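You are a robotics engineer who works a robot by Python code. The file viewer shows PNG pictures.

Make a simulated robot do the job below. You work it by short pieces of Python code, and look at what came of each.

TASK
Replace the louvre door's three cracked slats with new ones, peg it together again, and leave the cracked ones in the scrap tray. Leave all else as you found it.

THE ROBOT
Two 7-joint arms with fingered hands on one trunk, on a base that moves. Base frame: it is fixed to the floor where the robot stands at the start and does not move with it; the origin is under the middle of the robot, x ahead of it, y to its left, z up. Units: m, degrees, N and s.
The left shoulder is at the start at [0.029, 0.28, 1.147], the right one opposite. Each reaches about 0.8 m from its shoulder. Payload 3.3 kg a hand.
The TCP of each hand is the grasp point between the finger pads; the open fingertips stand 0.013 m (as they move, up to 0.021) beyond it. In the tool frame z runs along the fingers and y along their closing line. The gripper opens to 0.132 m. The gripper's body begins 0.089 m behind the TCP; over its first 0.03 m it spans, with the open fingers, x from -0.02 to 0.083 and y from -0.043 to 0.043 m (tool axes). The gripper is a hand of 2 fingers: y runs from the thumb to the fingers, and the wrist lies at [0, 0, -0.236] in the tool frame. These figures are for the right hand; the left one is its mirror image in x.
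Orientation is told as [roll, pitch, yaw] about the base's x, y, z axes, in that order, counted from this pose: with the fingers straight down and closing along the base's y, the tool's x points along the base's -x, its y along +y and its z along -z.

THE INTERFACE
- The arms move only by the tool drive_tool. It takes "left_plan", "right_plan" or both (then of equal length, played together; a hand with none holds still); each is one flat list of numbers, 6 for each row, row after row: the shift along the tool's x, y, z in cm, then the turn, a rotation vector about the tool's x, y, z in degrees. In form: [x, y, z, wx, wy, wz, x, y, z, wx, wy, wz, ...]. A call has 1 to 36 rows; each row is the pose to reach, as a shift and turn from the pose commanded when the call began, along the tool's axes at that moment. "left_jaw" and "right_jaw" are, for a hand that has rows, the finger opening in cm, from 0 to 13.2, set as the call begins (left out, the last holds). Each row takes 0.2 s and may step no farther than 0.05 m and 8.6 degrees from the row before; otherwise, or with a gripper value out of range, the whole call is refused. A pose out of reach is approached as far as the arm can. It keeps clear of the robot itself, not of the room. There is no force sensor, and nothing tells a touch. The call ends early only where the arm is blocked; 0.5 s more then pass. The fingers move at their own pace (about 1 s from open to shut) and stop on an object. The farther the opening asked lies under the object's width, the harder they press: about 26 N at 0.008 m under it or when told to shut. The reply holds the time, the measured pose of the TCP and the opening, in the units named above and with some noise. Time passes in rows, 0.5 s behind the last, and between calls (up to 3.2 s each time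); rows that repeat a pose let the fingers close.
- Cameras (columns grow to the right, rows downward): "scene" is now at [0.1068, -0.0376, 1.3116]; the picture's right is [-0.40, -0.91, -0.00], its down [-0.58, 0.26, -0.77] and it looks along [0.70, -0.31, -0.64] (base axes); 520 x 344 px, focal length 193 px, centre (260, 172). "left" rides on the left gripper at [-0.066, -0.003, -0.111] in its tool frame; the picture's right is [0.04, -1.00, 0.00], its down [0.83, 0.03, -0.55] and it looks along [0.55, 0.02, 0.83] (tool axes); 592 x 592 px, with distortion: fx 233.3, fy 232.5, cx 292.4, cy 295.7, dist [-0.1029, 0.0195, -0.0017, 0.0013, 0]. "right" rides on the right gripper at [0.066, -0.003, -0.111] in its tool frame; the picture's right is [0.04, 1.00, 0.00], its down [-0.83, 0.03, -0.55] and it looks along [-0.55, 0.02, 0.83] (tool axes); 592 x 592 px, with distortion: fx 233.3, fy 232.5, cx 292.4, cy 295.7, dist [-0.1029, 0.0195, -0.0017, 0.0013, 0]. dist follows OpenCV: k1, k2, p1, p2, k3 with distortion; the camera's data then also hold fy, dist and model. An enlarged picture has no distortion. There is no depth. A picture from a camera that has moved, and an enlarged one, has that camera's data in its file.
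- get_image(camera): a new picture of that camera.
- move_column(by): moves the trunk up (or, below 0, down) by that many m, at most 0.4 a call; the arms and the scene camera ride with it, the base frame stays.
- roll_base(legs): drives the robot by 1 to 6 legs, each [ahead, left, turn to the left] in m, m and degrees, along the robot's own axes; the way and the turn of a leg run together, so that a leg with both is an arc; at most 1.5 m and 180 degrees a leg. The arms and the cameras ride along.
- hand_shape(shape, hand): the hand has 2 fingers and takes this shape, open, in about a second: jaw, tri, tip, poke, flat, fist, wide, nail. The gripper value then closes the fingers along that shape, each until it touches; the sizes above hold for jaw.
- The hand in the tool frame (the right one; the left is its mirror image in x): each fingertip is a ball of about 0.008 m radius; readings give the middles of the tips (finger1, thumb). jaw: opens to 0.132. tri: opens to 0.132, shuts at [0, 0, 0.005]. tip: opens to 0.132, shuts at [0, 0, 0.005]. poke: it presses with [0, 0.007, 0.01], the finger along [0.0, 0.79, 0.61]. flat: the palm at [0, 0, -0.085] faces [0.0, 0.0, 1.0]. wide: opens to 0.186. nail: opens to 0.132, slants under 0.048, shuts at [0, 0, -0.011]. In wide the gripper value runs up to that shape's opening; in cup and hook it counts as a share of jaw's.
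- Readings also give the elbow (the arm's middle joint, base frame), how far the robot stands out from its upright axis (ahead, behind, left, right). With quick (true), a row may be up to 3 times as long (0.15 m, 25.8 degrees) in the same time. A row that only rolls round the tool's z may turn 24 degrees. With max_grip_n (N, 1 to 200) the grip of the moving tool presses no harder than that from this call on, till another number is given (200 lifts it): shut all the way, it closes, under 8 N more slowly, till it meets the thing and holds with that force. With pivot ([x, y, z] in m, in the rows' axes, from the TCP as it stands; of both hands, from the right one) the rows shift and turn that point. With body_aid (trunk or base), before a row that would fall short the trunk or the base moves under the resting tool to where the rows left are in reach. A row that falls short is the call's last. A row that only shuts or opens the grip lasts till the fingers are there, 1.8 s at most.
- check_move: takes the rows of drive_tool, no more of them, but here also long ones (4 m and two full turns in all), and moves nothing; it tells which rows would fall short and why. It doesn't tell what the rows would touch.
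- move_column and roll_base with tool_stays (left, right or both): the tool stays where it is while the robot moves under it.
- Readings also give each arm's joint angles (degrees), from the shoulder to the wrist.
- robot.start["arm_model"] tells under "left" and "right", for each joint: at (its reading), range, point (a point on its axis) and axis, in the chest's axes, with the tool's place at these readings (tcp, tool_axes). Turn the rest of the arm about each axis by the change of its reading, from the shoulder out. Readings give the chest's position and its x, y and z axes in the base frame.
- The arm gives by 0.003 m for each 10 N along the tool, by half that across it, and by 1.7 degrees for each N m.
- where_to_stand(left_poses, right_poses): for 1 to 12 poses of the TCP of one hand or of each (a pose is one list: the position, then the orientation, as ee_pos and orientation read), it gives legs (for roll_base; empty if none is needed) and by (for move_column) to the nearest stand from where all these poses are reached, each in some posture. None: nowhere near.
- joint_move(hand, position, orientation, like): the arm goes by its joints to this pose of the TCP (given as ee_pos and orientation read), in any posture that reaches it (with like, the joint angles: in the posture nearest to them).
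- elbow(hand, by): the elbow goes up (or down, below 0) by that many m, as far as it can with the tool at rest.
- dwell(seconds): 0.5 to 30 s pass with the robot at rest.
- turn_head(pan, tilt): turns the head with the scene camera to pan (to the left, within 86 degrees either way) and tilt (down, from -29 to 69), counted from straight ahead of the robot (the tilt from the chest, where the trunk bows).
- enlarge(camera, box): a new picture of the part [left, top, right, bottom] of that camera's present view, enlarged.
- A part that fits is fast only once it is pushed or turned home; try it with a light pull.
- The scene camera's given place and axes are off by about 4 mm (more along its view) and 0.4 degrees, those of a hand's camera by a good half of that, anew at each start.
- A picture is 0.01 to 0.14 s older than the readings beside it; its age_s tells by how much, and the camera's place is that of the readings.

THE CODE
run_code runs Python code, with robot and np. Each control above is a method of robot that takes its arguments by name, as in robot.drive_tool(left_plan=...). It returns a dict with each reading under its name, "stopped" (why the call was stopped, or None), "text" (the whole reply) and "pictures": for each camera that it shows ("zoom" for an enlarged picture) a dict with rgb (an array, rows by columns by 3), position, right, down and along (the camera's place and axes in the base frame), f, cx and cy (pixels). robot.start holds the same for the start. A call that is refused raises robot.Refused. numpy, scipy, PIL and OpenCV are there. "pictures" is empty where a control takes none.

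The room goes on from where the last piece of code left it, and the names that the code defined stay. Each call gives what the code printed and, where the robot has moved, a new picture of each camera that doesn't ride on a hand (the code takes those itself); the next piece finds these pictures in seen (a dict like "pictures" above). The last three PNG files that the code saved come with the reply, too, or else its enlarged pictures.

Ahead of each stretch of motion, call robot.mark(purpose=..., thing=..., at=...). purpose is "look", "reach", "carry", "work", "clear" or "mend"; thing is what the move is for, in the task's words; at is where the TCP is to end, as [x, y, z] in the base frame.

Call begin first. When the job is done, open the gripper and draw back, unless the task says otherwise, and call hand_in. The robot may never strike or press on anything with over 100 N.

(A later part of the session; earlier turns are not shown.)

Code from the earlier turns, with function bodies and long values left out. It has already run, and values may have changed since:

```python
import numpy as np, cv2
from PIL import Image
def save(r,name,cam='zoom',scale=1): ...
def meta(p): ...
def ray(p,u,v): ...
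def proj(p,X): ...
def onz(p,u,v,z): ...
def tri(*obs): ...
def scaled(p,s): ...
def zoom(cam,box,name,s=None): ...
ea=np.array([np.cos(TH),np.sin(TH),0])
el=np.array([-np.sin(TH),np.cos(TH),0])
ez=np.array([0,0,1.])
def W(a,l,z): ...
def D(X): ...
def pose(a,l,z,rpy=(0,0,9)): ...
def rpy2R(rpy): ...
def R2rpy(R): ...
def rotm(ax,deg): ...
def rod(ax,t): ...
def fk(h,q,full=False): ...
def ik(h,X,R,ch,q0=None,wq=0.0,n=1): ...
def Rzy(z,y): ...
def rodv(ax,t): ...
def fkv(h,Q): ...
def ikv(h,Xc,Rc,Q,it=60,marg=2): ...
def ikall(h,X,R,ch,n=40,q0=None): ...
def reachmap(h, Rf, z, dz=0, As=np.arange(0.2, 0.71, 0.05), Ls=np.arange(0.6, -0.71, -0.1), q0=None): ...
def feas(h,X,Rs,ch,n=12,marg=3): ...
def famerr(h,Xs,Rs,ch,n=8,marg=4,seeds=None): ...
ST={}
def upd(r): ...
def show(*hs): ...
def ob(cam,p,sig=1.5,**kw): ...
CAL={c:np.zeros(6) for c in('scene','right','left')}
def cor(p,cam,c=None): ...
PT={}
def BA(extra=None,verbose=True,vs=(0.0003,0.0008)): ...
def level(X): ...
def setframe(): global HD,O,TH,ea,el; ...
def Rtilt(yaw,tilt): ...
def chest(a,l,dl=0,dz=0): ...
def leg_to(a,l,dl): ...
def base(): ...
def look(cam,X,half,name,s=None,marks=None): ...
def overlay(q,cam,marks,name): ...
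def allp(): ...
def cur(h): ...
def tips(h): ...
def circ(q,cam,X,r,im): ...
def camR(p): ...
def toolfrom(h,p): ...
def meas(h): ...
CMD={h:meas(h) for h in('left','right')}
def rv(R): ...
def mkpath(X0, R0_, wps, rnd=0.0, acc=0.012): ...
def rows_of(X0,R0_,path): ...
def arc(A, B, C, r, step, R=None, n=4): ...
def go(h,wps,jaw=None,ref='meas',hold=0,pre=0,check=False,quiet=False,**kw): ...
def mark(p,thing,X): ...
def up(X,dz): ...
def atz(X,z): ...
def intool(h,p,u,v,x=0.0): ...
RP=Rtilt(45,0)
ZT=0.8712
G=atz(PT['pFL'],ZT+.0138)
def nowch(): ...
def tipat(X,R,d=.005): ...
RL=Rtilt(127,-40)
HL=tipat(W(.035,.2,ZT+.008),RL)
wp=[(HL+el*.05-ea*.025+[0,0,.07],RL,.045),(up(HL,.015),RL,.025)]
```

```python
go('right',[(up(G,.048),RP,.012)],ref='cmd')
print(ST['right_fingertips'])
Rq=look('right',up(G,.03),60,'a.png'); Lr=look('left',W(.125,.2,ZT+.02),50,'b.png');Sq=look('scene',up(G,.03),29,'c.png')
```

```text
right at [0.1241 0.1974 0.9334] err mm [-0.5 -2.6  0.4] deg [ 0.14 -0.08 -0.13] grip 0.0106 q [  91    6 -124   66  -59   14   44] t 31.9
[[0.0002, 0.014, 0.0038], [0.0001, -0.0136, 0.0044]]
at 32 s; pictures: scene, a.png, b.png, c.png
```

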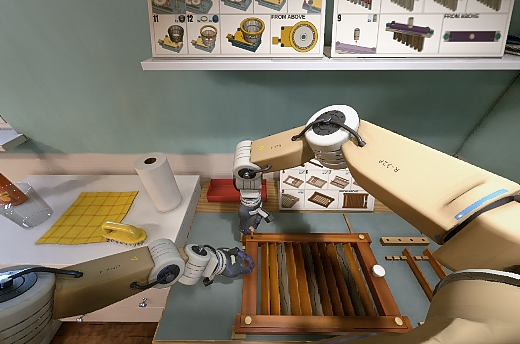

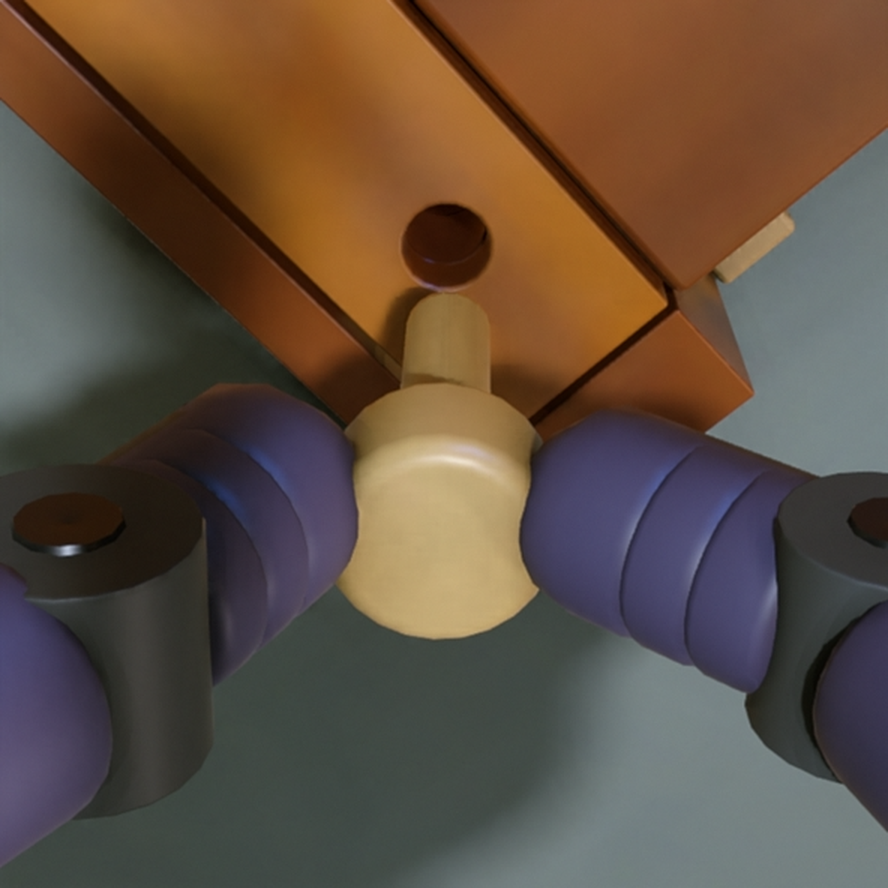

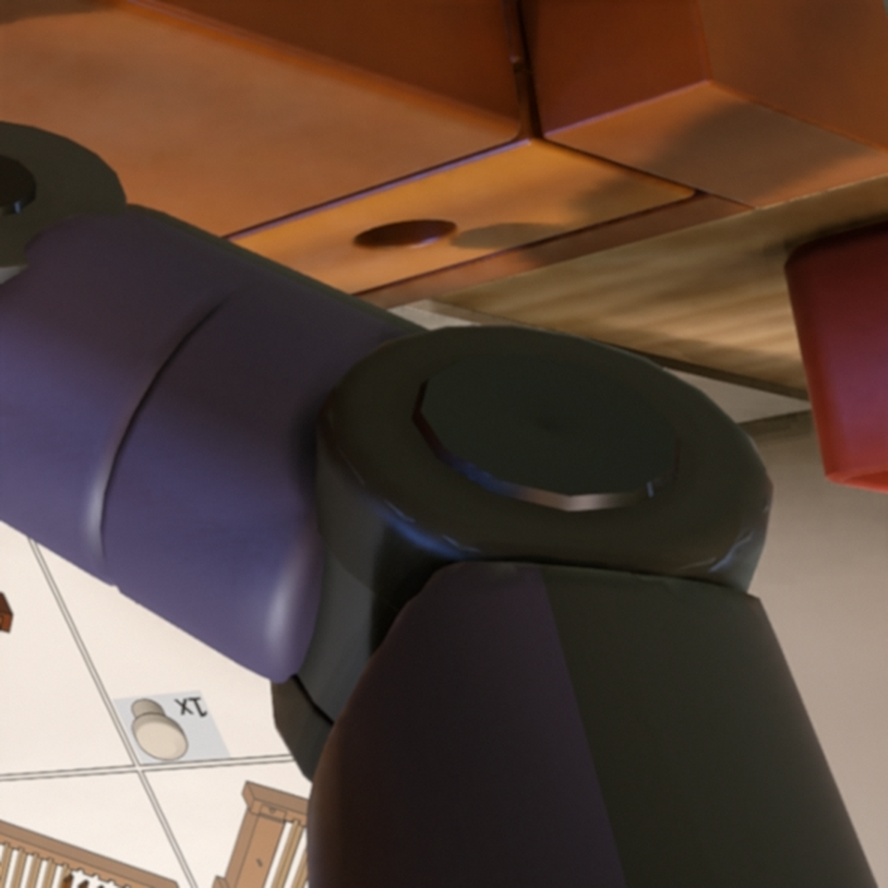

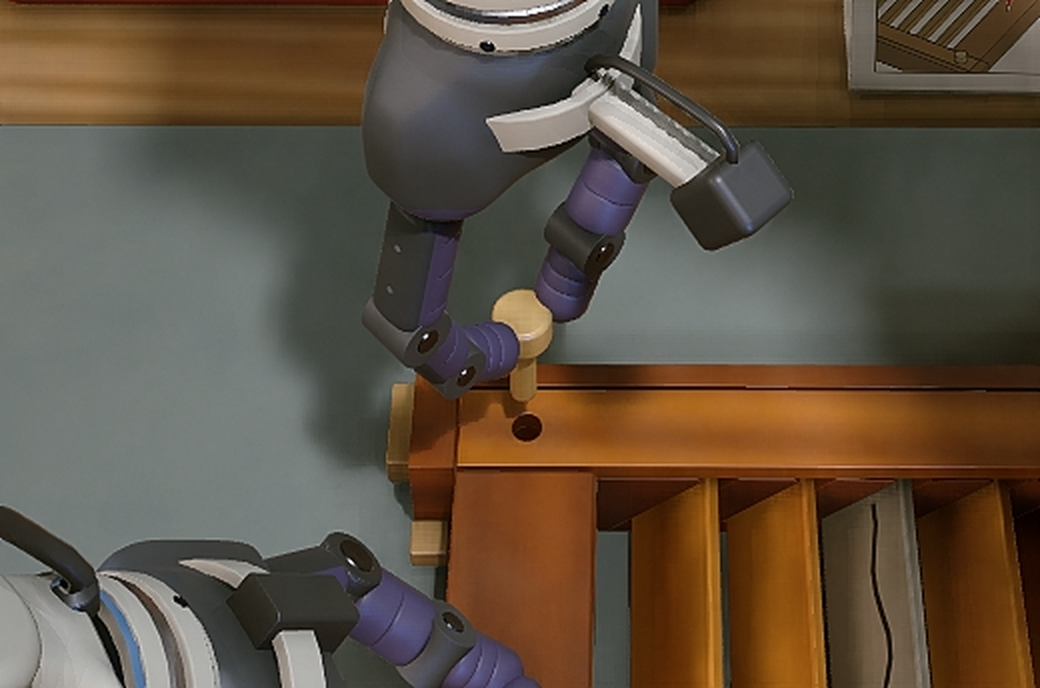

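```python
def ring(C,ax,r,n=48):
    ax=np.array(ax,float)/np.linalg.norm(ax); u=np.cross(ax,[.37,.9,.1]); u/=np.linalg.norm(u); v=np.cross(ax,u); t=np.linspace(0,2*np.pi,n+1)
    return np.array(C)+r*(np.outer(np.cos(t),u)+np.outer(np.sin(t),v))
def draw(q,cam,polys,name,col=(0,255,0),gain=1.0,im=None):
    im=np.ascontiguousarray(np.clip(q['rgb']*gain,0,255).astype(np.uint8)) if im is None else im; p=cor(q,cam)
    for P_ in polys:
        P_=np.array(P_); 
        if ((P_-p['position'])@p['along']).min()<.01: continue
        uv=proj(p,P_)
        if np.abs(uv).max()<50000: cv2.polylines(im,[np.round(uv*16).astype(np.int32)],False,col,1,cv2.LINE_AA,4)
    if name: Image.fromarray(im).save(name)
    return im
hole=tri((cor(Rq,'right'),447,245),(cor(Sq,'scene'),527,427),(cor(Lr,'left'),406,234)); print('hole',D(hole[0]),hole[1])
top=tri((cor(Rq,'right'),441,541),(cor(Sq,'scene'),522,311)); print('top',D(top[0]),top[1])
Xt,Rt=toolfrom('right',Rq); print('top in tool',Rt.T@(top[0]-Xt)*1e3)
def pegpolys(top,ax,rh=.008,hh=.011,rs=.0037,L=.028):
    return [ring(top,ax,rh),ring(top+ax*hh,ax,rh),ring(top+ax*(hh+L),ax,rs),ring(top+ax*hh,ax,rs)]
Hh=onz(cor(Rq,'right'),447,245,ZT); print(D(Hh))
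tp_=onz(cor(Rq,'right'),441,541,Xt[2]-.0026); print(D(tp_))
draw(Rq,'right',pegpolys(tp_,-ez)+[ring(Hh,ez,.0045)],'a.png')
draw(Sq,'scene',pegpolys(tp_,-ez)+[ring(Hh,ez,.0045)],'b.png')
```

```text
hole [0.1247 0.1996 0.8706] [0.0006, 0.0007, 0.0011]
top [0.1243 0.1985 0.9327] [0.0005, 0.0005]
top in tool [-0.8762  0.7089  0.6885]
[0.124  0.1992 0.8712]
[0.1246 0.199  0.9308]
at 32 s; pictures: a.png, b.png
```

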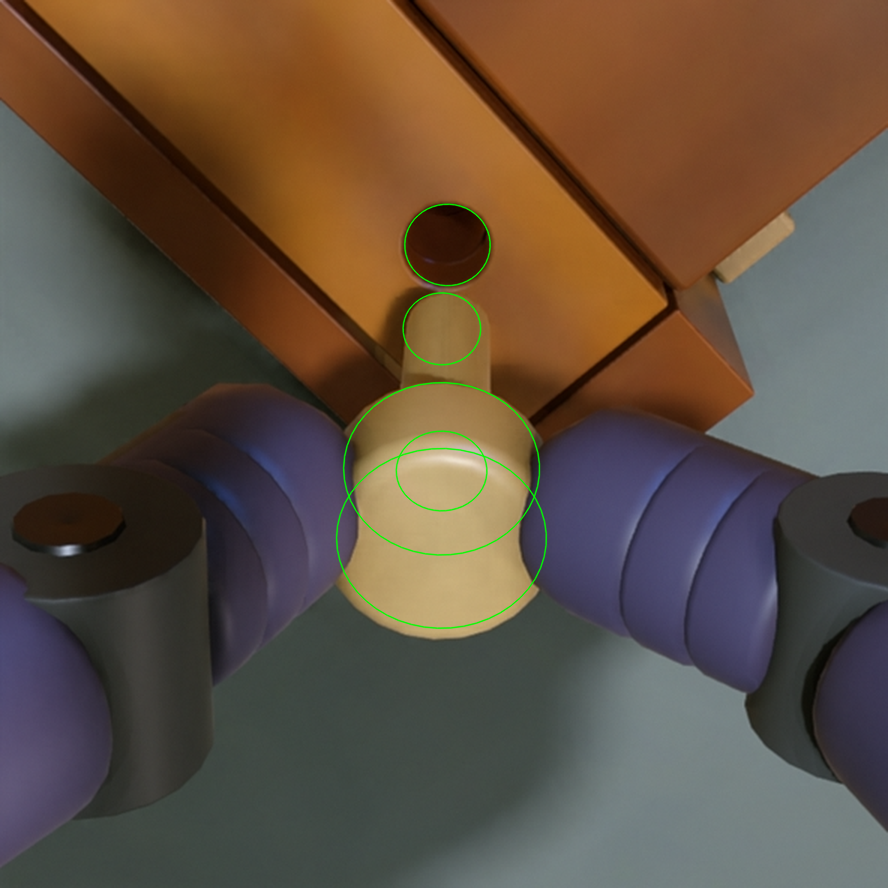

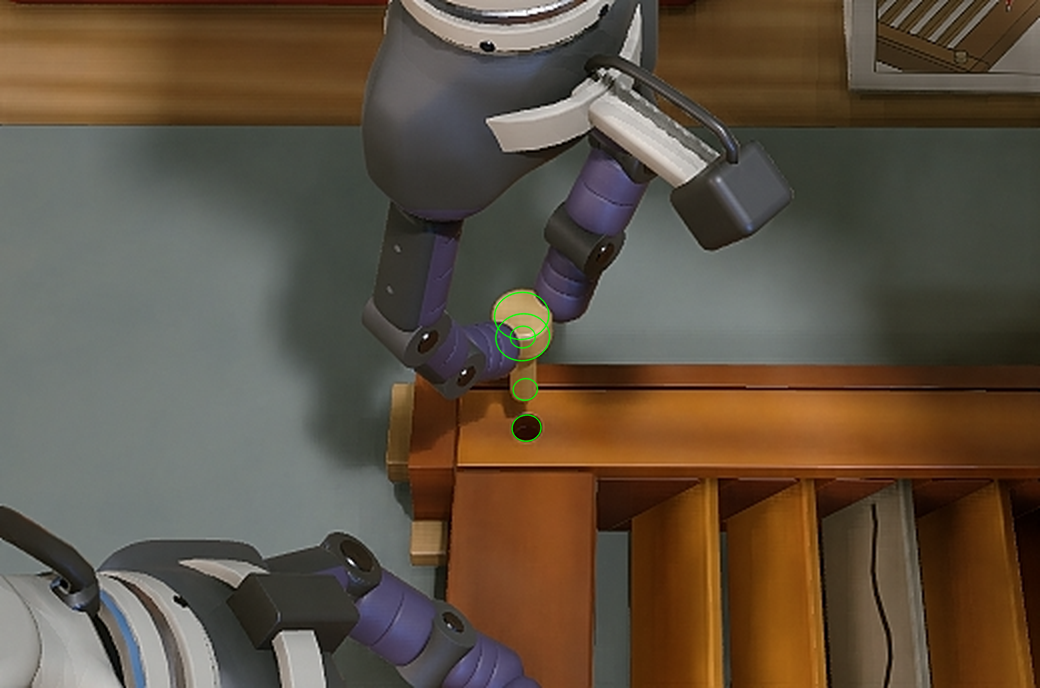

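```python
def go2(wl,wr,refl='cmd',refr='cmd',jl=None,jr=None,prel=0,prer=0,hold=0,check=False,**kw):
    S={};Pp={}
    for h,w,ref,pre in(('left',wl,refl,prel),('right',wr,refr,prer)):
        S[h]=meas(h) if ref=='meas' else CMD[h]; Pp[h]=[S[h]]*pre+(mkpath(*S[h],w) if w else [S[h]])
    n=max(map(len,Pp.values()))+hold
    for h in Pp: Pp[h]=Pp[h]+[Pp[h][-1]]*(n-len(Pp[h]))
    if check:
        idx=np.linspace(0,n-1,min(n,36)).round().astype(int)
        r=robot.check_move(**{h+'_plan':rows_of(*S[h],[Pp[h][i] for i in idx]) for h in Pp}); print(n,r['text']); return r
    for i in range(0,n,36):
        a={h+'_plan':rows_of(*S[h],Pp[h][i:i+36]) for h in Pp}
        if jl is not None: a['left_jaw']=jl
        if jr is not None: a['right_jaw']=jr
        r=upd(robot.drive_tool(**a,**kw))
        for h in Pp: S[h]=CMD[h]=Pp[h][i:i+36][-1]
        if r['stopped']: print(r['text']); break
    for h in Pp:
        X,R=meas(h); print(h,'at',D(X),'err mm',((D(X)-D(CMD[h][0]))*1e3).round(1),'deg',np.degrees(rv(R@CMD[h][1].T)).round(2),'grip',ST[h+'_grip_width'],'q',np.round(ST[h+'_joint angles']).astype(int),'t',ST['clock'])
    return r
tipT=Rt.T@(onz(cor(Rq,'right'),449,331,Xt[2]-.0415)-Xt); print('tip in tool',tipT*1e3)
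ZB=0.857
H1=atz(PT['h1'],ZB+.006)-RP@tipT
RL2=Rtilt(92,-38); HL2=tipat(W(-.035,.2,ZT+.008),RL2)
A0=CMD['right'][0]; B=atz(A0,.95); C=atz(H1,.95)
wr=arc(A0,B,C,.015,.02,RP)+arc(B,C,H1,.035,.045,RP)+[(H1,RP,.015)]
wl=[(up(HL,.012),RL,.012),(up(HL2,.012),RL2,.03)]
go2(wl,wr,check=True)
```

```text
tip in tool [-1.5294  1.5435 41.5051]
17 every row is in reach
left fingertips at the last pose, as now bent (base frame): [[0.644, -0.043, 0.891], [0.654, -0.041, 0.892]]
right fingertips at the last pose, as now bent (base frame): [[0.871, -0.52, 0.898], [0.893, -0.537, 0.897]]
at 32 s; pictures: scene
```

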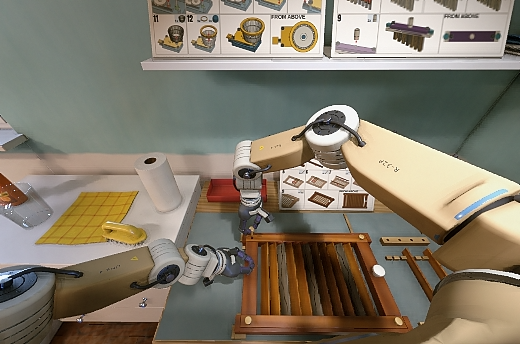

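```python
mark('carry','far left peg to the peg block',up(H1,-.025))
go2(wl,wr)
Xt,Rt=meas('right')
Rr=look('right',Xt+Rt@[0,0,.03],55,'a.png'); Sr=look('scene',up(PT['h1'],.01),29,'b.png')
```

```text
left at [-0.0353  0.2028  0.8948] err mm [-0.2 -0.3 -0.3] deg [ 0.14 -0.09 -0.03] grip 0.0 q [  76   -4 -124   69  -22   19  -31] t 36.3
right at [ 0.1306 -0.3104  0.9025] err mm [ 3.5  0.3 -2. ] deg [ 0.16  0.36 -0.14] grip 0.0114 q [  87   81 -125   75  -53    9  -23] t 36.3
at 36 s; pictures: scene, a.png, b.png
```

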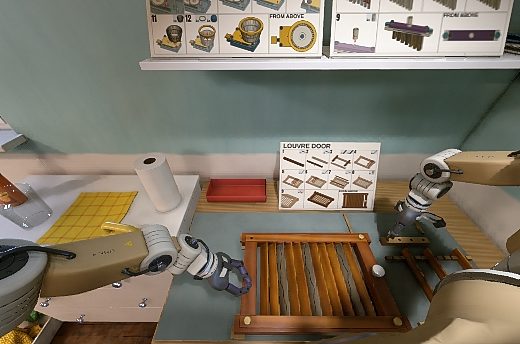

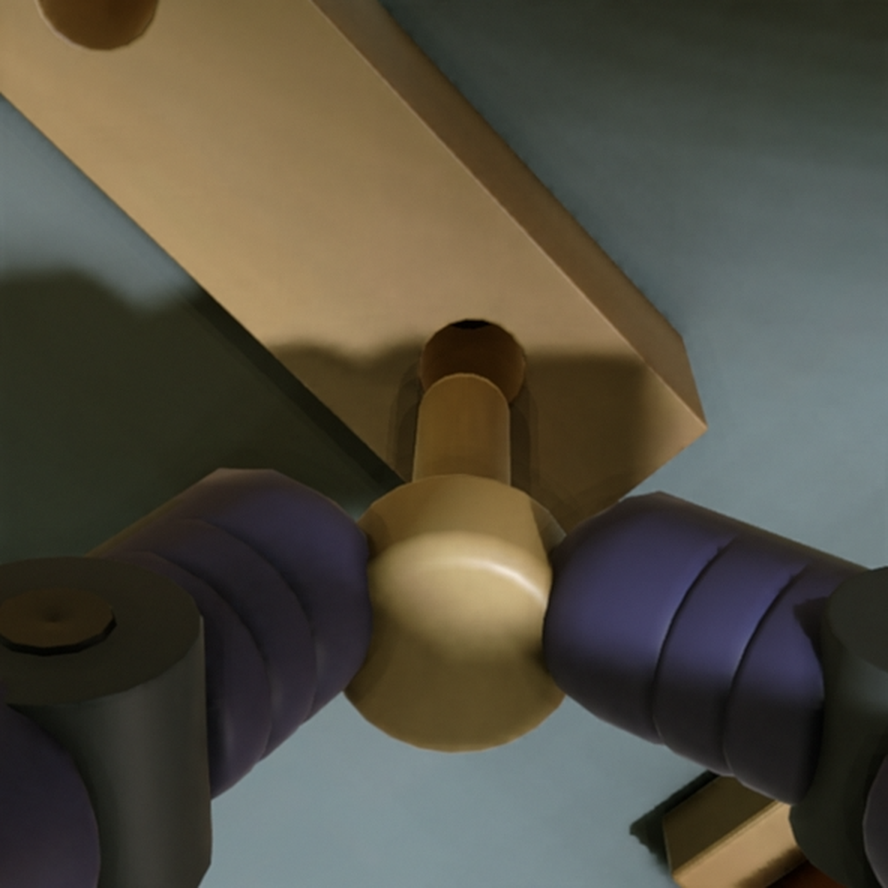

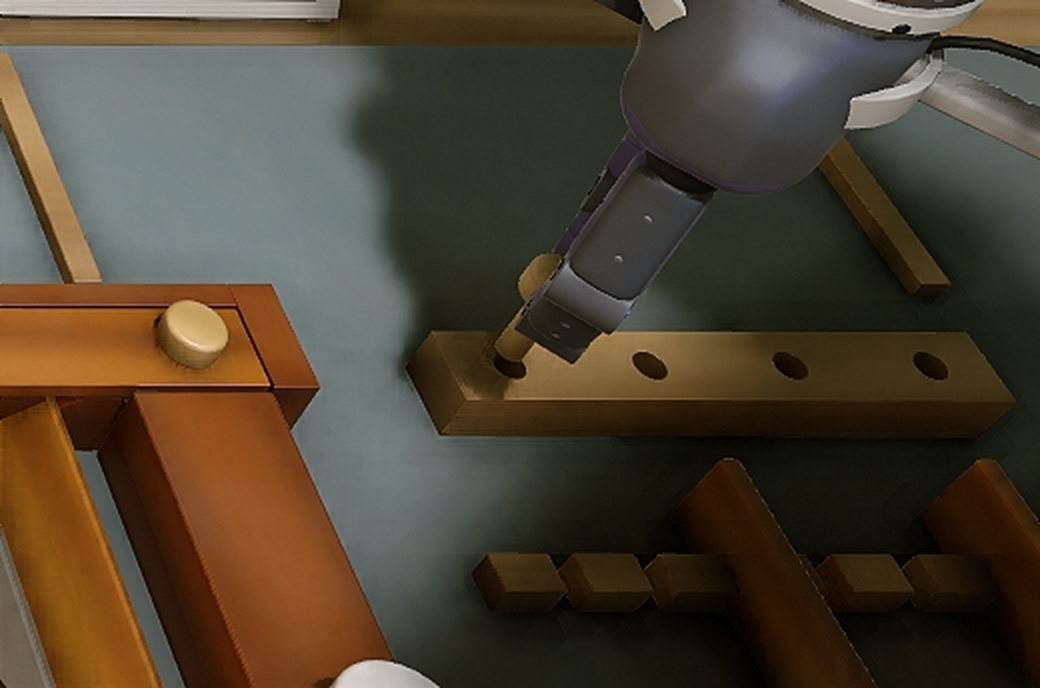

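```python
print(D(meas('right')[0]))
ob('right',Rr,h1=(473,368),sig=1.5); ob('scene',Sr,h1=(510,364),h2=(650,365),h3=(791,365),h4=(931,366),pFR=(195,330),FRo=(272,285),FRi=(319,387))
ob('right',Rq,FLo=None) if False else None
s=BA(level,vs=(0.0004,0.0006),verbose=False)
for n in('h1','h2','h3','h4','pFR','pFL','FLo'): print(n,D(PT[n]))
print(CAL)
for zt in (.0405,.0415,.0425):
    tip=onz(cor(Rr,'right'),464,414,Xt[2]-zt); print(zt,D(tip),Rt.T@(tip-Xt)*1e3)
for zb in (.855,.856,.857,.858): print(zb,D(onz(cor(Rr,'right'),473,368,zb)),D(onz(cor(Sr,'scene'),510,364,zb)))
t2=tri((cor(Rr,'right'),464,414),(cor(Sr,'scene'),510,351));h2=tri((cor(Rr,'right'),473,368),(cor(Sr,'scene'),510,364)); print(D(t2[0]),t2[1],D(h2[0]),h2[1])
```

```text
[ 0.1306 -0.3104  0.9025]
h1 [ 0.129  -0.3085  0.8561]
h2 [ 0.1289 -0.3524  0.8561]
h3 [ 0.1291 -0.3965  0.8561]
h4 [ 0.1289 -0.4401  0.8561]
pFR [ 0.1252 -0.1997  0.882 ]
pFL [0.1253 0.2005 0.8819]
FLo [0.1472 0.2363 0.8708]
{'scene': array([-0.0017,  0.0028, -0.0109, -0.0065,  0.0026,  0.0048]), 'right': array([ 0.0008, -0.0002,  0.0042, -0.0027,  0.0012,  0.0004]), 'left': array([-0.0019,  0.0012, -0.002 ,  0.0017, -0.0003, -0.0013])}
0.0405 [ 0.131  -0.3077  0.862 ] [-2.2243  1.327  40.5062]
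0.0415 [ 0.1313 -0.3074  0.861 ] [-2.6725  1.3475 41.5056]
0.0425 [ 0.1316 -0.307   0.86  ] [-3.1207  1.3681 42.505 ]
0.855 [ 0.1295 -0.3081  0.855 ] [ 0.1293 -0.3098  0.855 ]
0.856 [ 0.1292 -0.3084  0.856 ] [ 0.1287 -0.3091  0.856 ]
0.857 [ 0.1289 -0.3087  0.857 ] [ 0.1281 -0.3084  0.857 ]
0.858 [ 0.1286 -0.309   0.858 ] [ 0.1275 -0.3077  0.858 ]
[ 0.1307 -0.3076  0.8612] [0.0005, 0.0005] [ 0.1287 -0.3087  0.8566] [0.0003, 0.0003]
at 36 s; pictures: none, as the robot has not moved
```

```python
def nudge(h,da=0,dl=0,dz=0,step=.004,ref='meas',**kw):
    X,R=meas(h) if ref=='meas' else CMD[h]
    return go(h,[(X+(da*ea+dl*el+dz*ez)*1e-3,R,step)],ref=ref,**kw)
def fixbox(cam,box,name,s=None): return zoom(cam,box,name,s)
PEGBOX=[252,240,352,340]
nudge('right',-2.2,-1.1,-2.7)
Rs=zoom('right',PEGBOX,'a.png'); Ss=look('scene',up(PT['h1'],.01),29,'b.png')
```

```text
right at [ 0.1258 -0.313   0.8995] err mm [-2.6 -1.6 -0.3] deg [-0.01  0.02  0.04] grip 0.0114 q [  87   81 -125   76  -52    9  -23] t 37.1
at 37 s; pictures: scene, a.png, b.png
```

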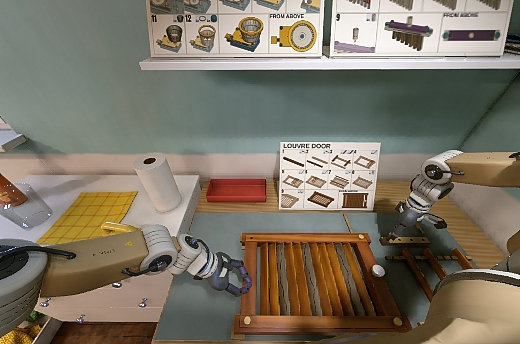

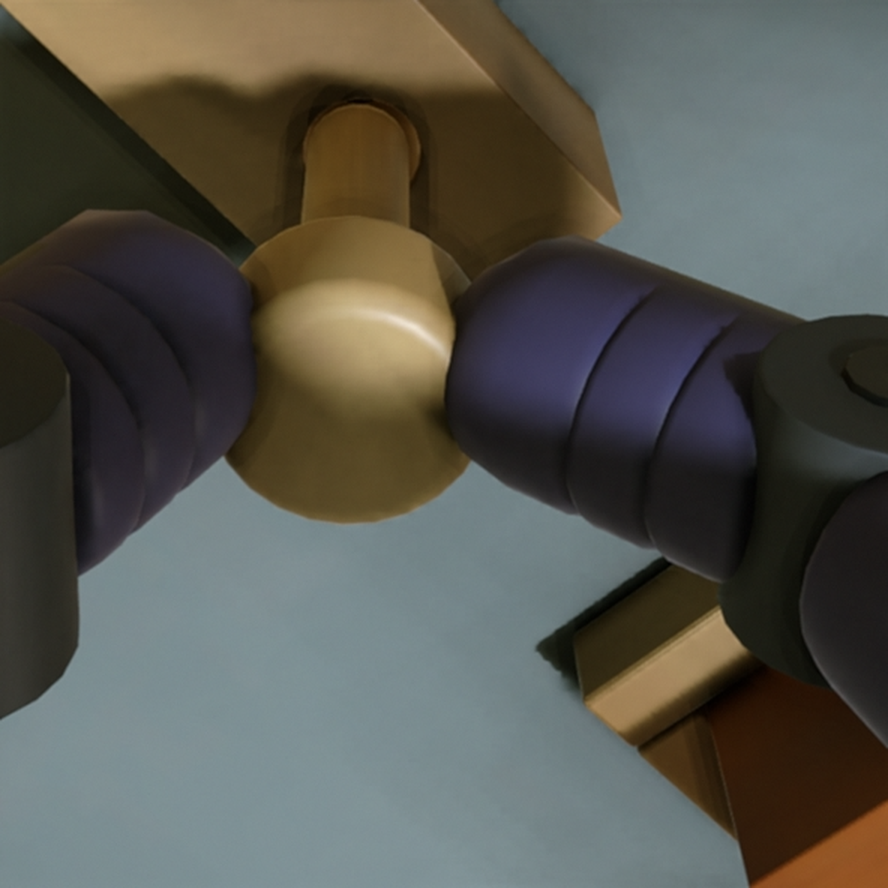

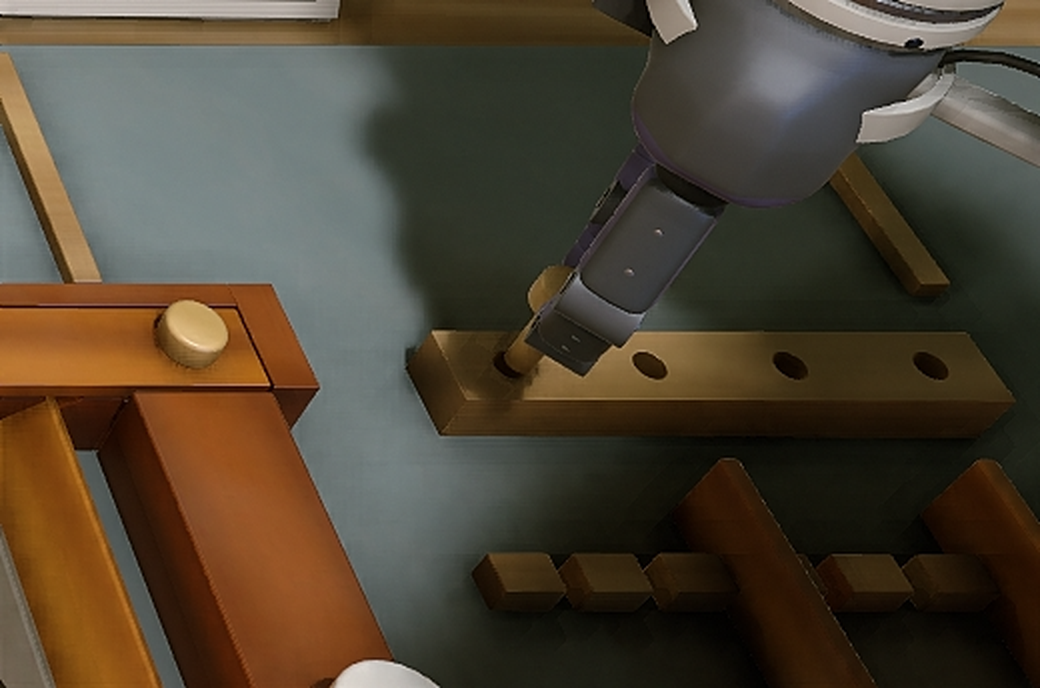

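```python
Xt,Rt=toolfrom('right',Rs)
print('hole',D(onz(cor(Rs,'right'),364,152,.8563)),'corner',D(onz(cor(Rs,'right'),621,216,.8563)),D(onz(cor(Rr,'right'),706,427,.8563)))
print('tip',D(onz(cor(Rs,'right'),358,150,Xt[2]-.0415)))
t2=tri((cor(Rs,'right'),358,150),(cor(Ss,'scene'),519,361)); print(D(t2[0]),t2[1])
print(ST['right_ee_pos'],D(ST['right_ee_pos']),ST['chest position'])
```

```text
hole [ 0.1268 -0.309   0.8563] corner [ 0.1153 -0.2906  0.8563] [ 0.1175 -0.2899  0.8563]
tip [ 0.1265 -0.31    0.858 ]
[ 0.127  -0.3101  0.8592] [0.0008, 0.0008]
[0.8806, -0.5289, 0.9003] [ 0.1278 -0.3128  0.9003] [0.3434, -0.1294, 1.3445]
at 37 s; pictures: none, as the robot has not moved
```

```python
c1=onz(cor(Rr,'right'),706,427,.8563)
for z in (.83,.832,.834,.836): print(z,(D(onz(cor(Rr,'right'),682,335,z))-D(c1))*1e3)
X,R=CMD['right']; X1=X+(.5*ea+1.3*el)*1e-3
go('right',[(X1,R,.002),(up(X1,-.008),R,.003)],ref='cmd')
Rs=zoom('right',PEGBOX,'a.png'); Ss=look('scene',up(PT['h1'],.01),29,'b.png')
```

```text
0.83 [  0.6058   1.7519 -26.3   ]
0.832 [  0.2599   0.9852 -24.3   ]
0.834 [ -0.0861   0.2184 -22.3   ]
0.836 [ -0.4321  -0.5483 -20.3   ]
right at [ 0.1286 -0.3113  0.8909] err mm [-0.3 -1.1 -0.9] deg [ 0.06 -0.03  0.12] grip 0.0114 q [  85   80 -126   74  -50   10  -22] t 38.3
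at 38 s; pictures: scene, a.png, b.png
```

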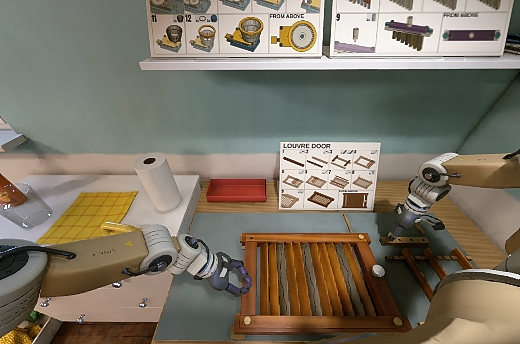

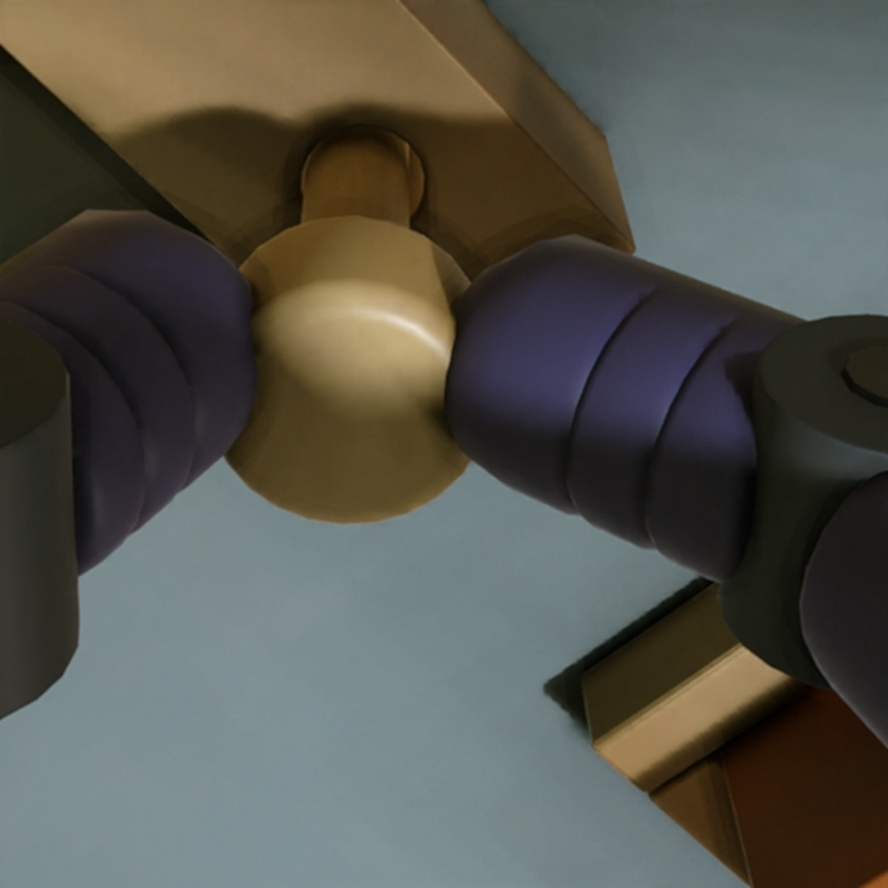

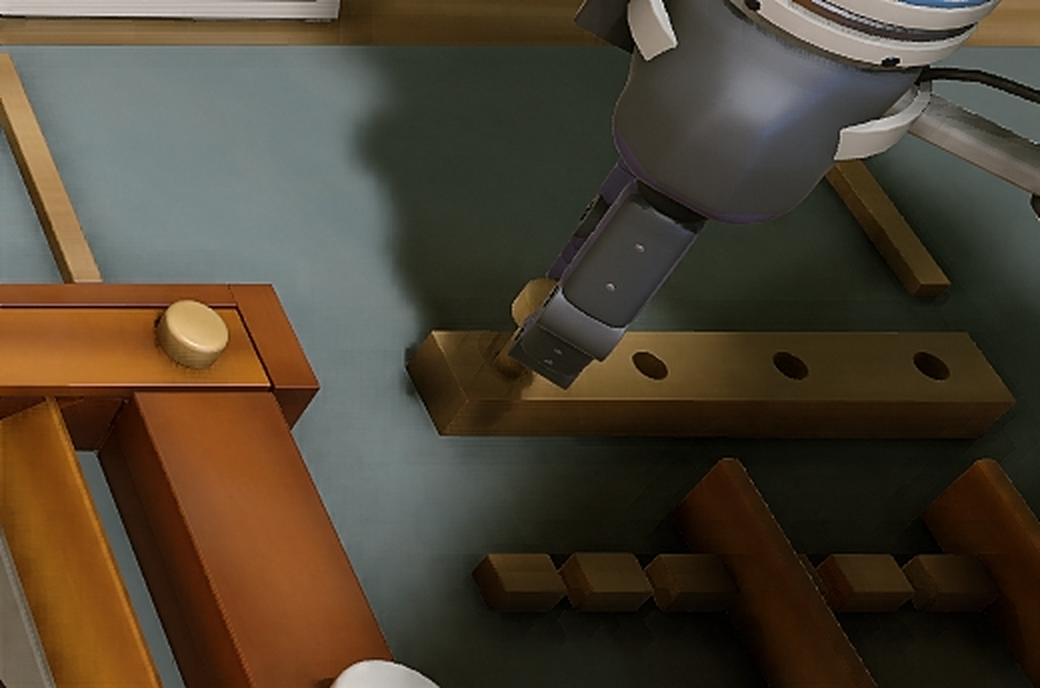

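```python
X,R=CMD['right']; X1=X+R@[0,.0005,0]+[0,0,-.014]
go('right',[(X1,R,.006)],ref='cmd')
PARK={'h1':(X1.copy(),R.copy())}
Rs=zoom('right',PEGBOX,'c.png')
mark('clear','far left peg in the peg block',up(X1,.04))
go('right',[],jaw=3.6,ref='cmd',hold=1,max_grip_n=200)
print(ST['right_fingertips'])
Rs=zoom('right',PEGBOX,'a.png')
GN=atz(PT['pNL'],ZT+.0132)
B=atz(X1,.935); C=atz(GN,.935)
wr=arc(X1,B,C,.025,.025,RP)+arc(B,C,up(GN,.018),.03,.045,RP)+[(up(GN,.018),RP,.02)]
go('right',wr,ref='cmd',check=True)
```

```text
right at [ 0.1273 -0.3102  0.8781] err mm [-1.2 -0.4  0.3] deg [-0.01  0.01  0.04] grip 0.0115 q [  82   78 -126   73  -47   10  -21] t 39.2
right at [ 0.1273 -0.3103  0.8783] err mm [-1.2 -0.5  0.5] deg [ 0.02 -0.03  0.02] grip 0.039 q [  82   78 -126   73  -47   10  -21] t 40.2
[[-0.0006, 0.0263, 0.0053], [0.0, -0.0266, 0.0041]]
19 every row is in reach
right fingertips at the last pose, as now bent (base frame): [[0.536, -0.044, 0.897], [0.579, -0.075, 0.898]]
at 40 s; pictures: scene, c.png, a.png
```

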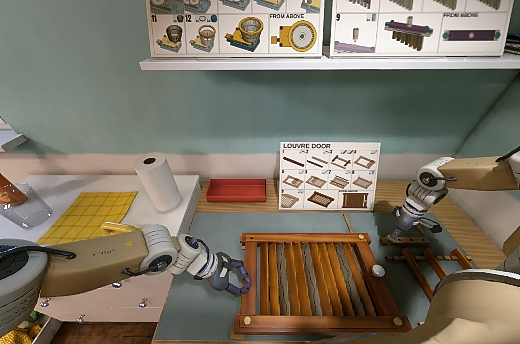

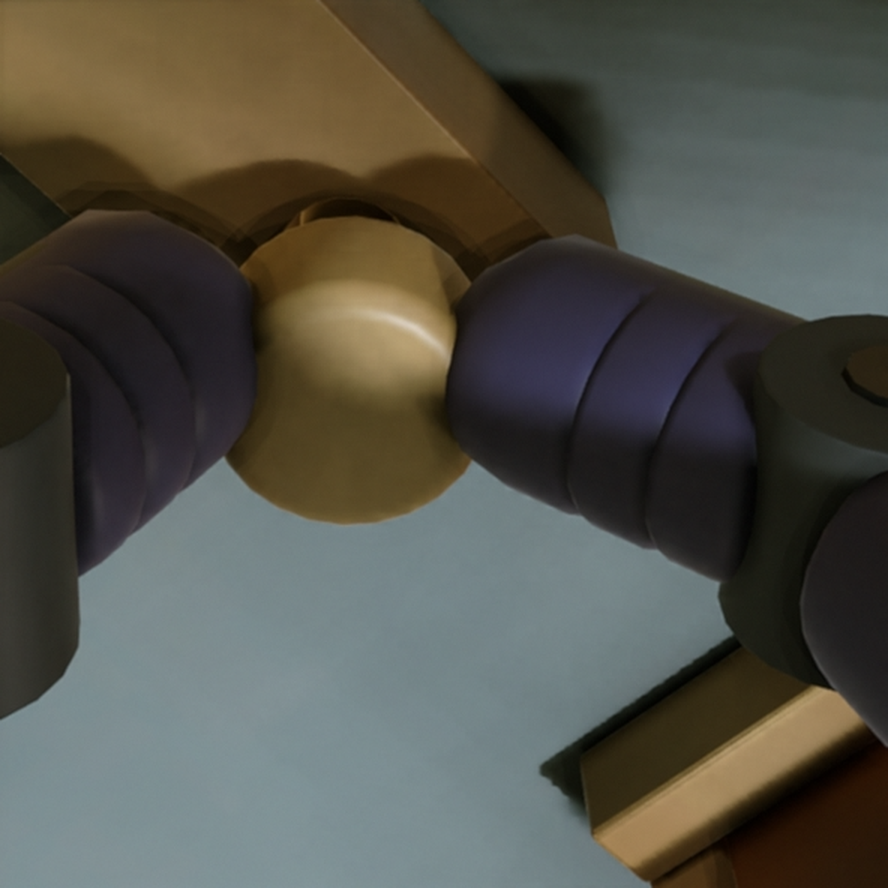

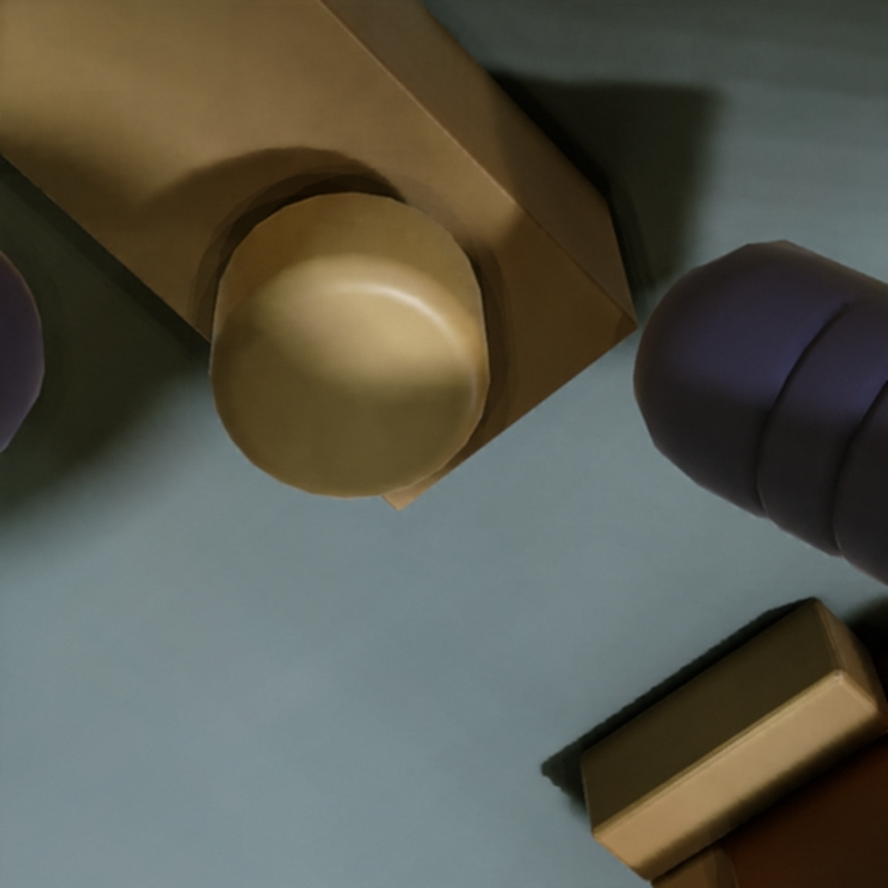

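```python
mark('reach','near left peg of the louvre door',GN)
go2([(up(HL2,-.005),RL2,.008)],wr,prel=12)
Rs=zoom('right',PEGBOX,'a.png'); Ss=look('scene',up(PT['pNL'],.03),35,'b.png')
```

```text
left at [-0.0348  0.2047  0.8841] err mm [0.3 1.6 5.9] deg [-0.48 -0.3  -0.15] grip 0.0 q [  74   -6 -125   65  -21   20  -32] t 45.1
right at [-0.129   0.1958  0.9017] err mm [-5.2 -4.6 -0.7] deg [-0.07 -0.22  0.37] grip 0.0375 q [  82   -7 -118  108  -66  -16   92] t 45.1
at 45 s; pictures: scene, a.png, b.png
```

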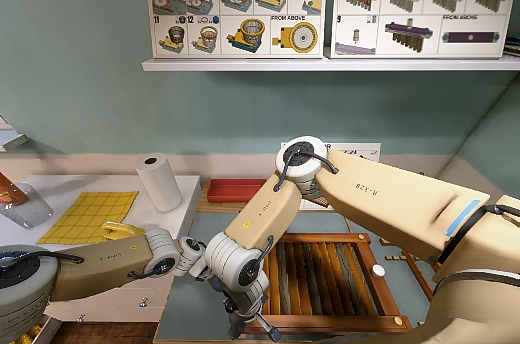

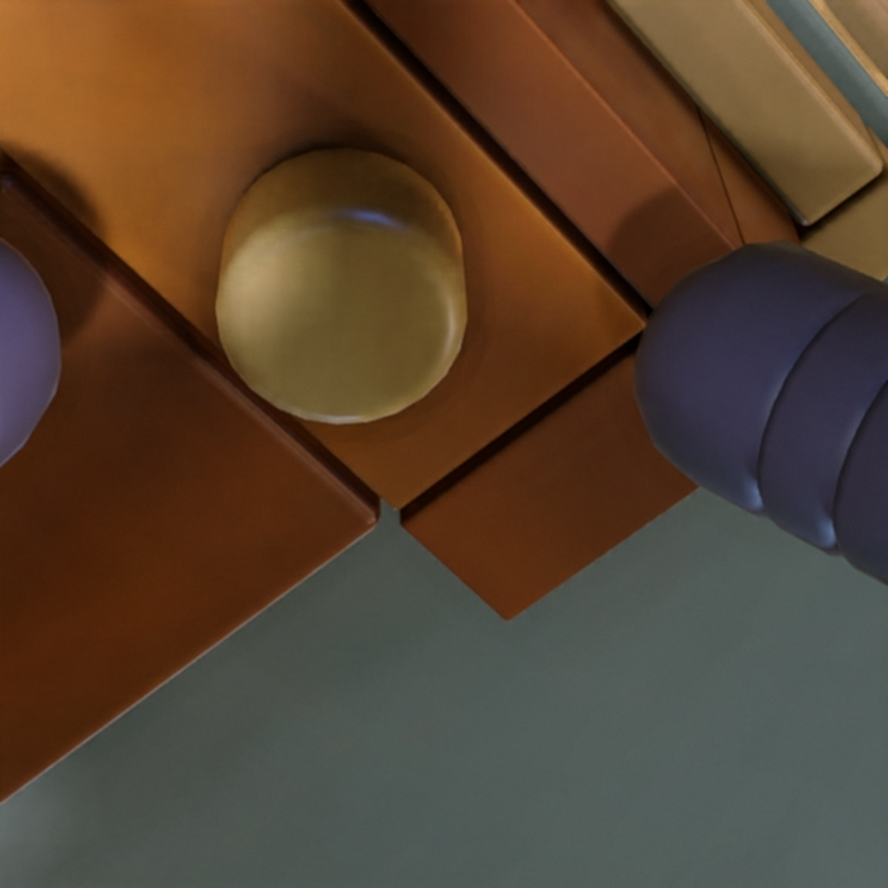

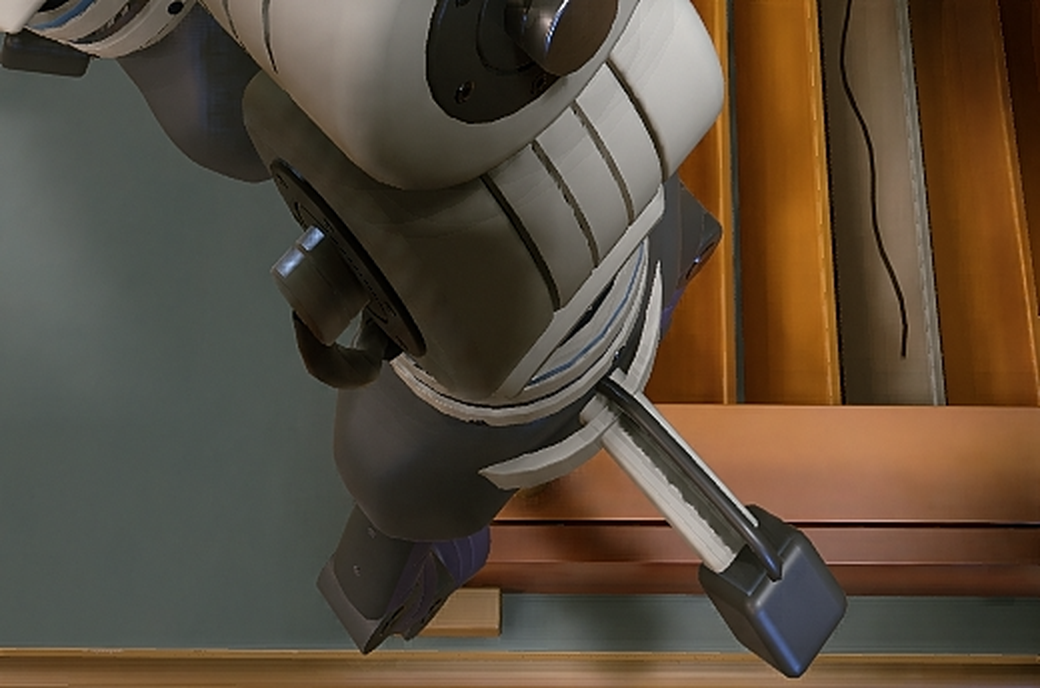

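```python
def rel(h,p,u,v,z):
    # offset (door axes, mm) from the TCP to a point of known height seen in the picture
    X,R=toolfrom(h,p); Y=onz(cor(p,h),u,v,z); return (D(Y)-D(X))*1e3
ZT=0.8708; ZP=ZT+.0118
print(rel('right',Rs,341,312,ZP), D(onz(cor(Rs,'right'),341,312,ZP)), D(onz(cor(Rs,'right'),507,621,ZT)))
print(D(meas('right')[0]),ST['chest position'],ST['chest axes'])
```

```text
[  3.4884   3.6946 -19.0793] [-0.1255  0.1995  0.8826] [-0.1113  0.2357  0.8708]
[-0.129   0.1958  0.9017] [0.3402, -0.1256, 1.3461] [[0.845, 0.5348, -0.0054], [-0.5348, 0.845, -0.0004], [0.0044, 0.0032, 1.0]]
at 45 s; pictures: none, as the robot has not moved
```

```python
X,R=CMD['right']; X1=X+(3.5*ea+3.7*el)*1e-3
go('right',[(up(X1,-.006),R,.008),(up(X1,-.0178),R,.006)],ref='cmd')
Rs=zoom('right',PEGBOX,'a.png')
```

```text
right at [-0.1263  0.202   0.8846] err mm [-6.1 -2.1  0. ] deg [-0.16 -0.28  0.32] grip 0.0375 q [  80   -7 -120  103  -65  -17   88] t 46.4
at 46 s; pictures: scene, a.png
```

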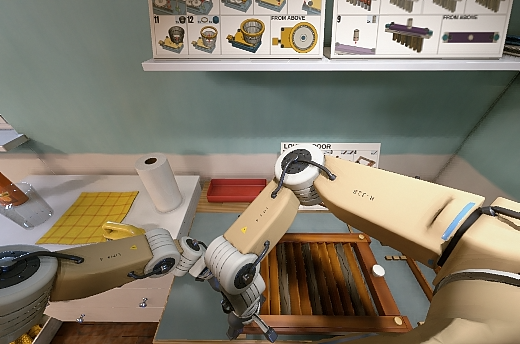

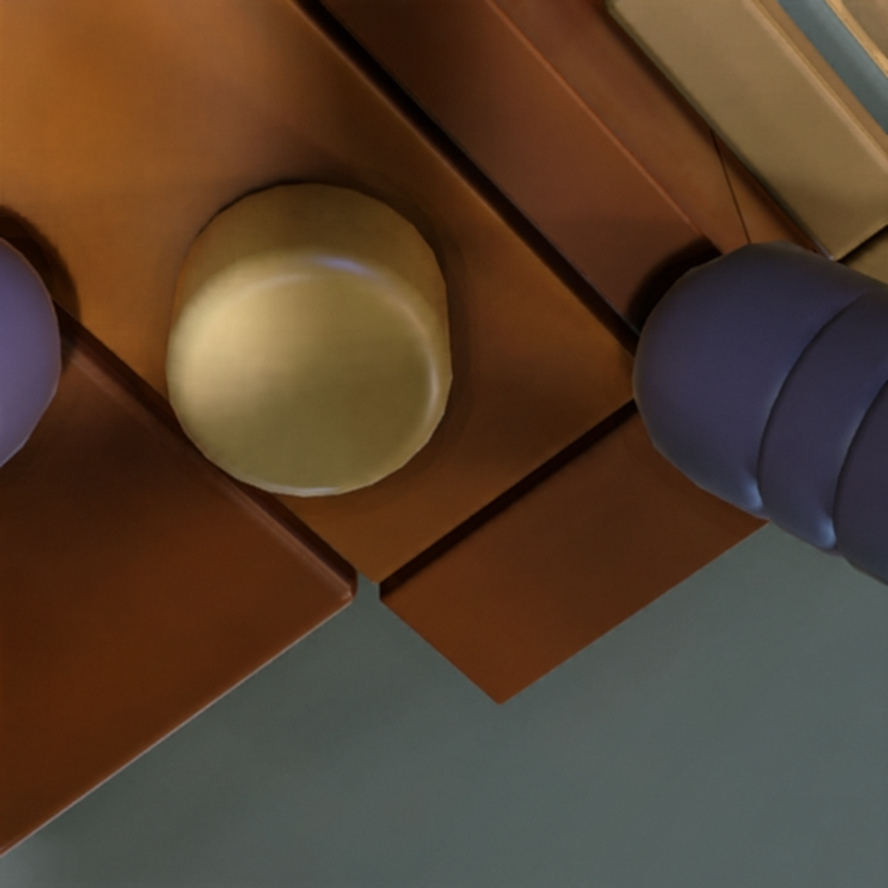

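```python
X,R=CMD['right']; G1=X+R@[.0006,-.002,.0008]
go('right',[(G1,R,.004)],jaw=0,ref='cmd',hold=4)
print(ST['right_fingertips'])
Rs=zoom('right',PEGBOX,'a.png')
```

```text
right at [-0.1248  0.2002  0.8845] err mm [-5.5 -2.   0.7] deg [-0.04 -0.21  0.41] grip 0.0177 q [  80   -7 -120  103  -64  -17   88] t 47.9
[[-0.0006, 0.0135, 0.0039], [-0.0002, -0.0176, 0.0034]]
at 48 s; pictures: scene, a.png
```

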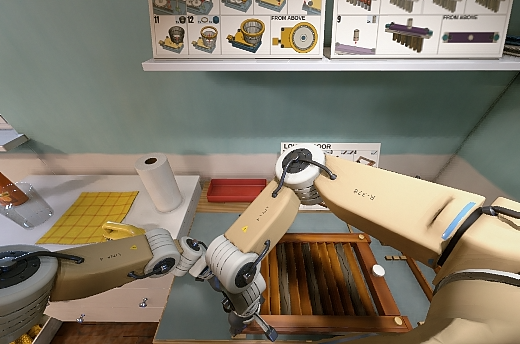

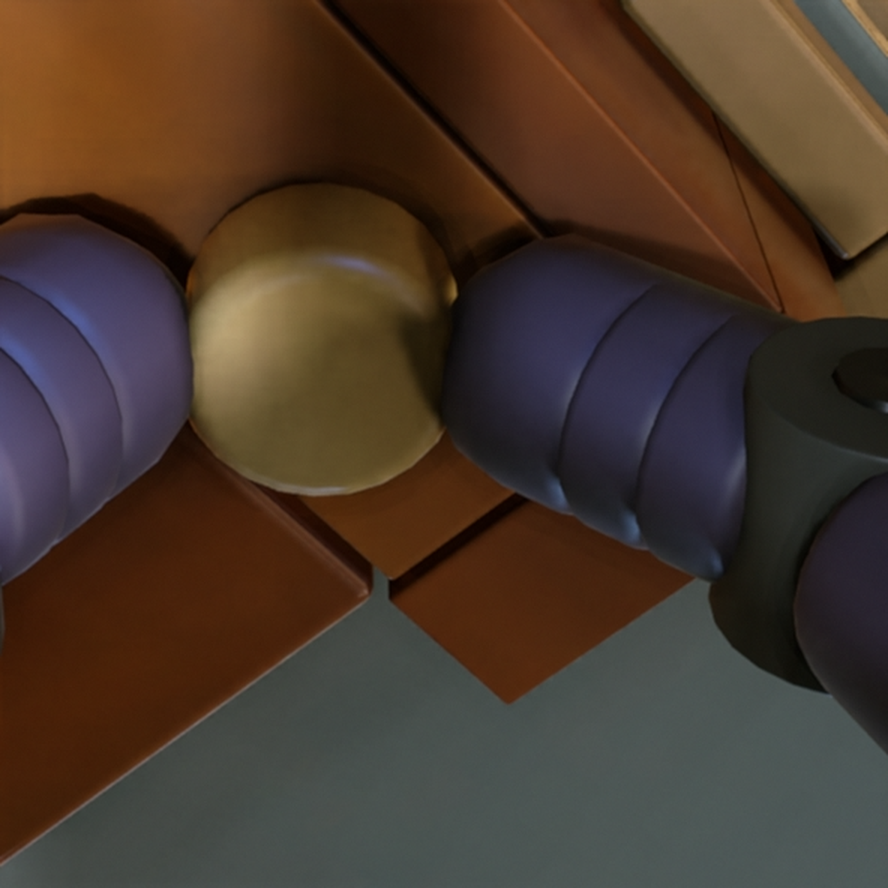

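```python
go('right',[],jaw=0,ref='cmd',hold=1); print(ST['right_fingertips'])
mark('work','pull the near left peg',up(G1,.048))
go('right',[(up(G1,.014),R,.003),(up(G1,.048),R,.012)],ref='cmd'); print(ST['right_fingertips'],D(meas('left')[0]))
Rs=zoom('right',[242,200,362,320],'a.png'); Ls=look('left',W(-.125,.2,ZT),90,'b.png')
```

```text
right at [-0.1247  0.2003  0.8843] err mm [-5.4 -1.9  0.5] deg [ 0.05 -0.22  0.32] grip 0.0177 q [  80   -7 -120  103  -64  -17   88] t 48.3
[[-0.0002, 0.0123, 0.0043], [-0.0004, -0.0156, 0.0029]]
right at [-0.1224  0.1995  0.9319] err mm [-3.1 -2.7  0.1] deg [-0.11 -0.27  0.29] grip 0.0002 q [  86   -6 -114  111  -70  -13   95] t 50.6
[[0.0014, 0.0068, 0.0051], [-0.0004, -0.0077, 0.0059]] [-0.0343  0.2038  0.8814]
at 51 s; pictures: scene, a.png, b.png
```

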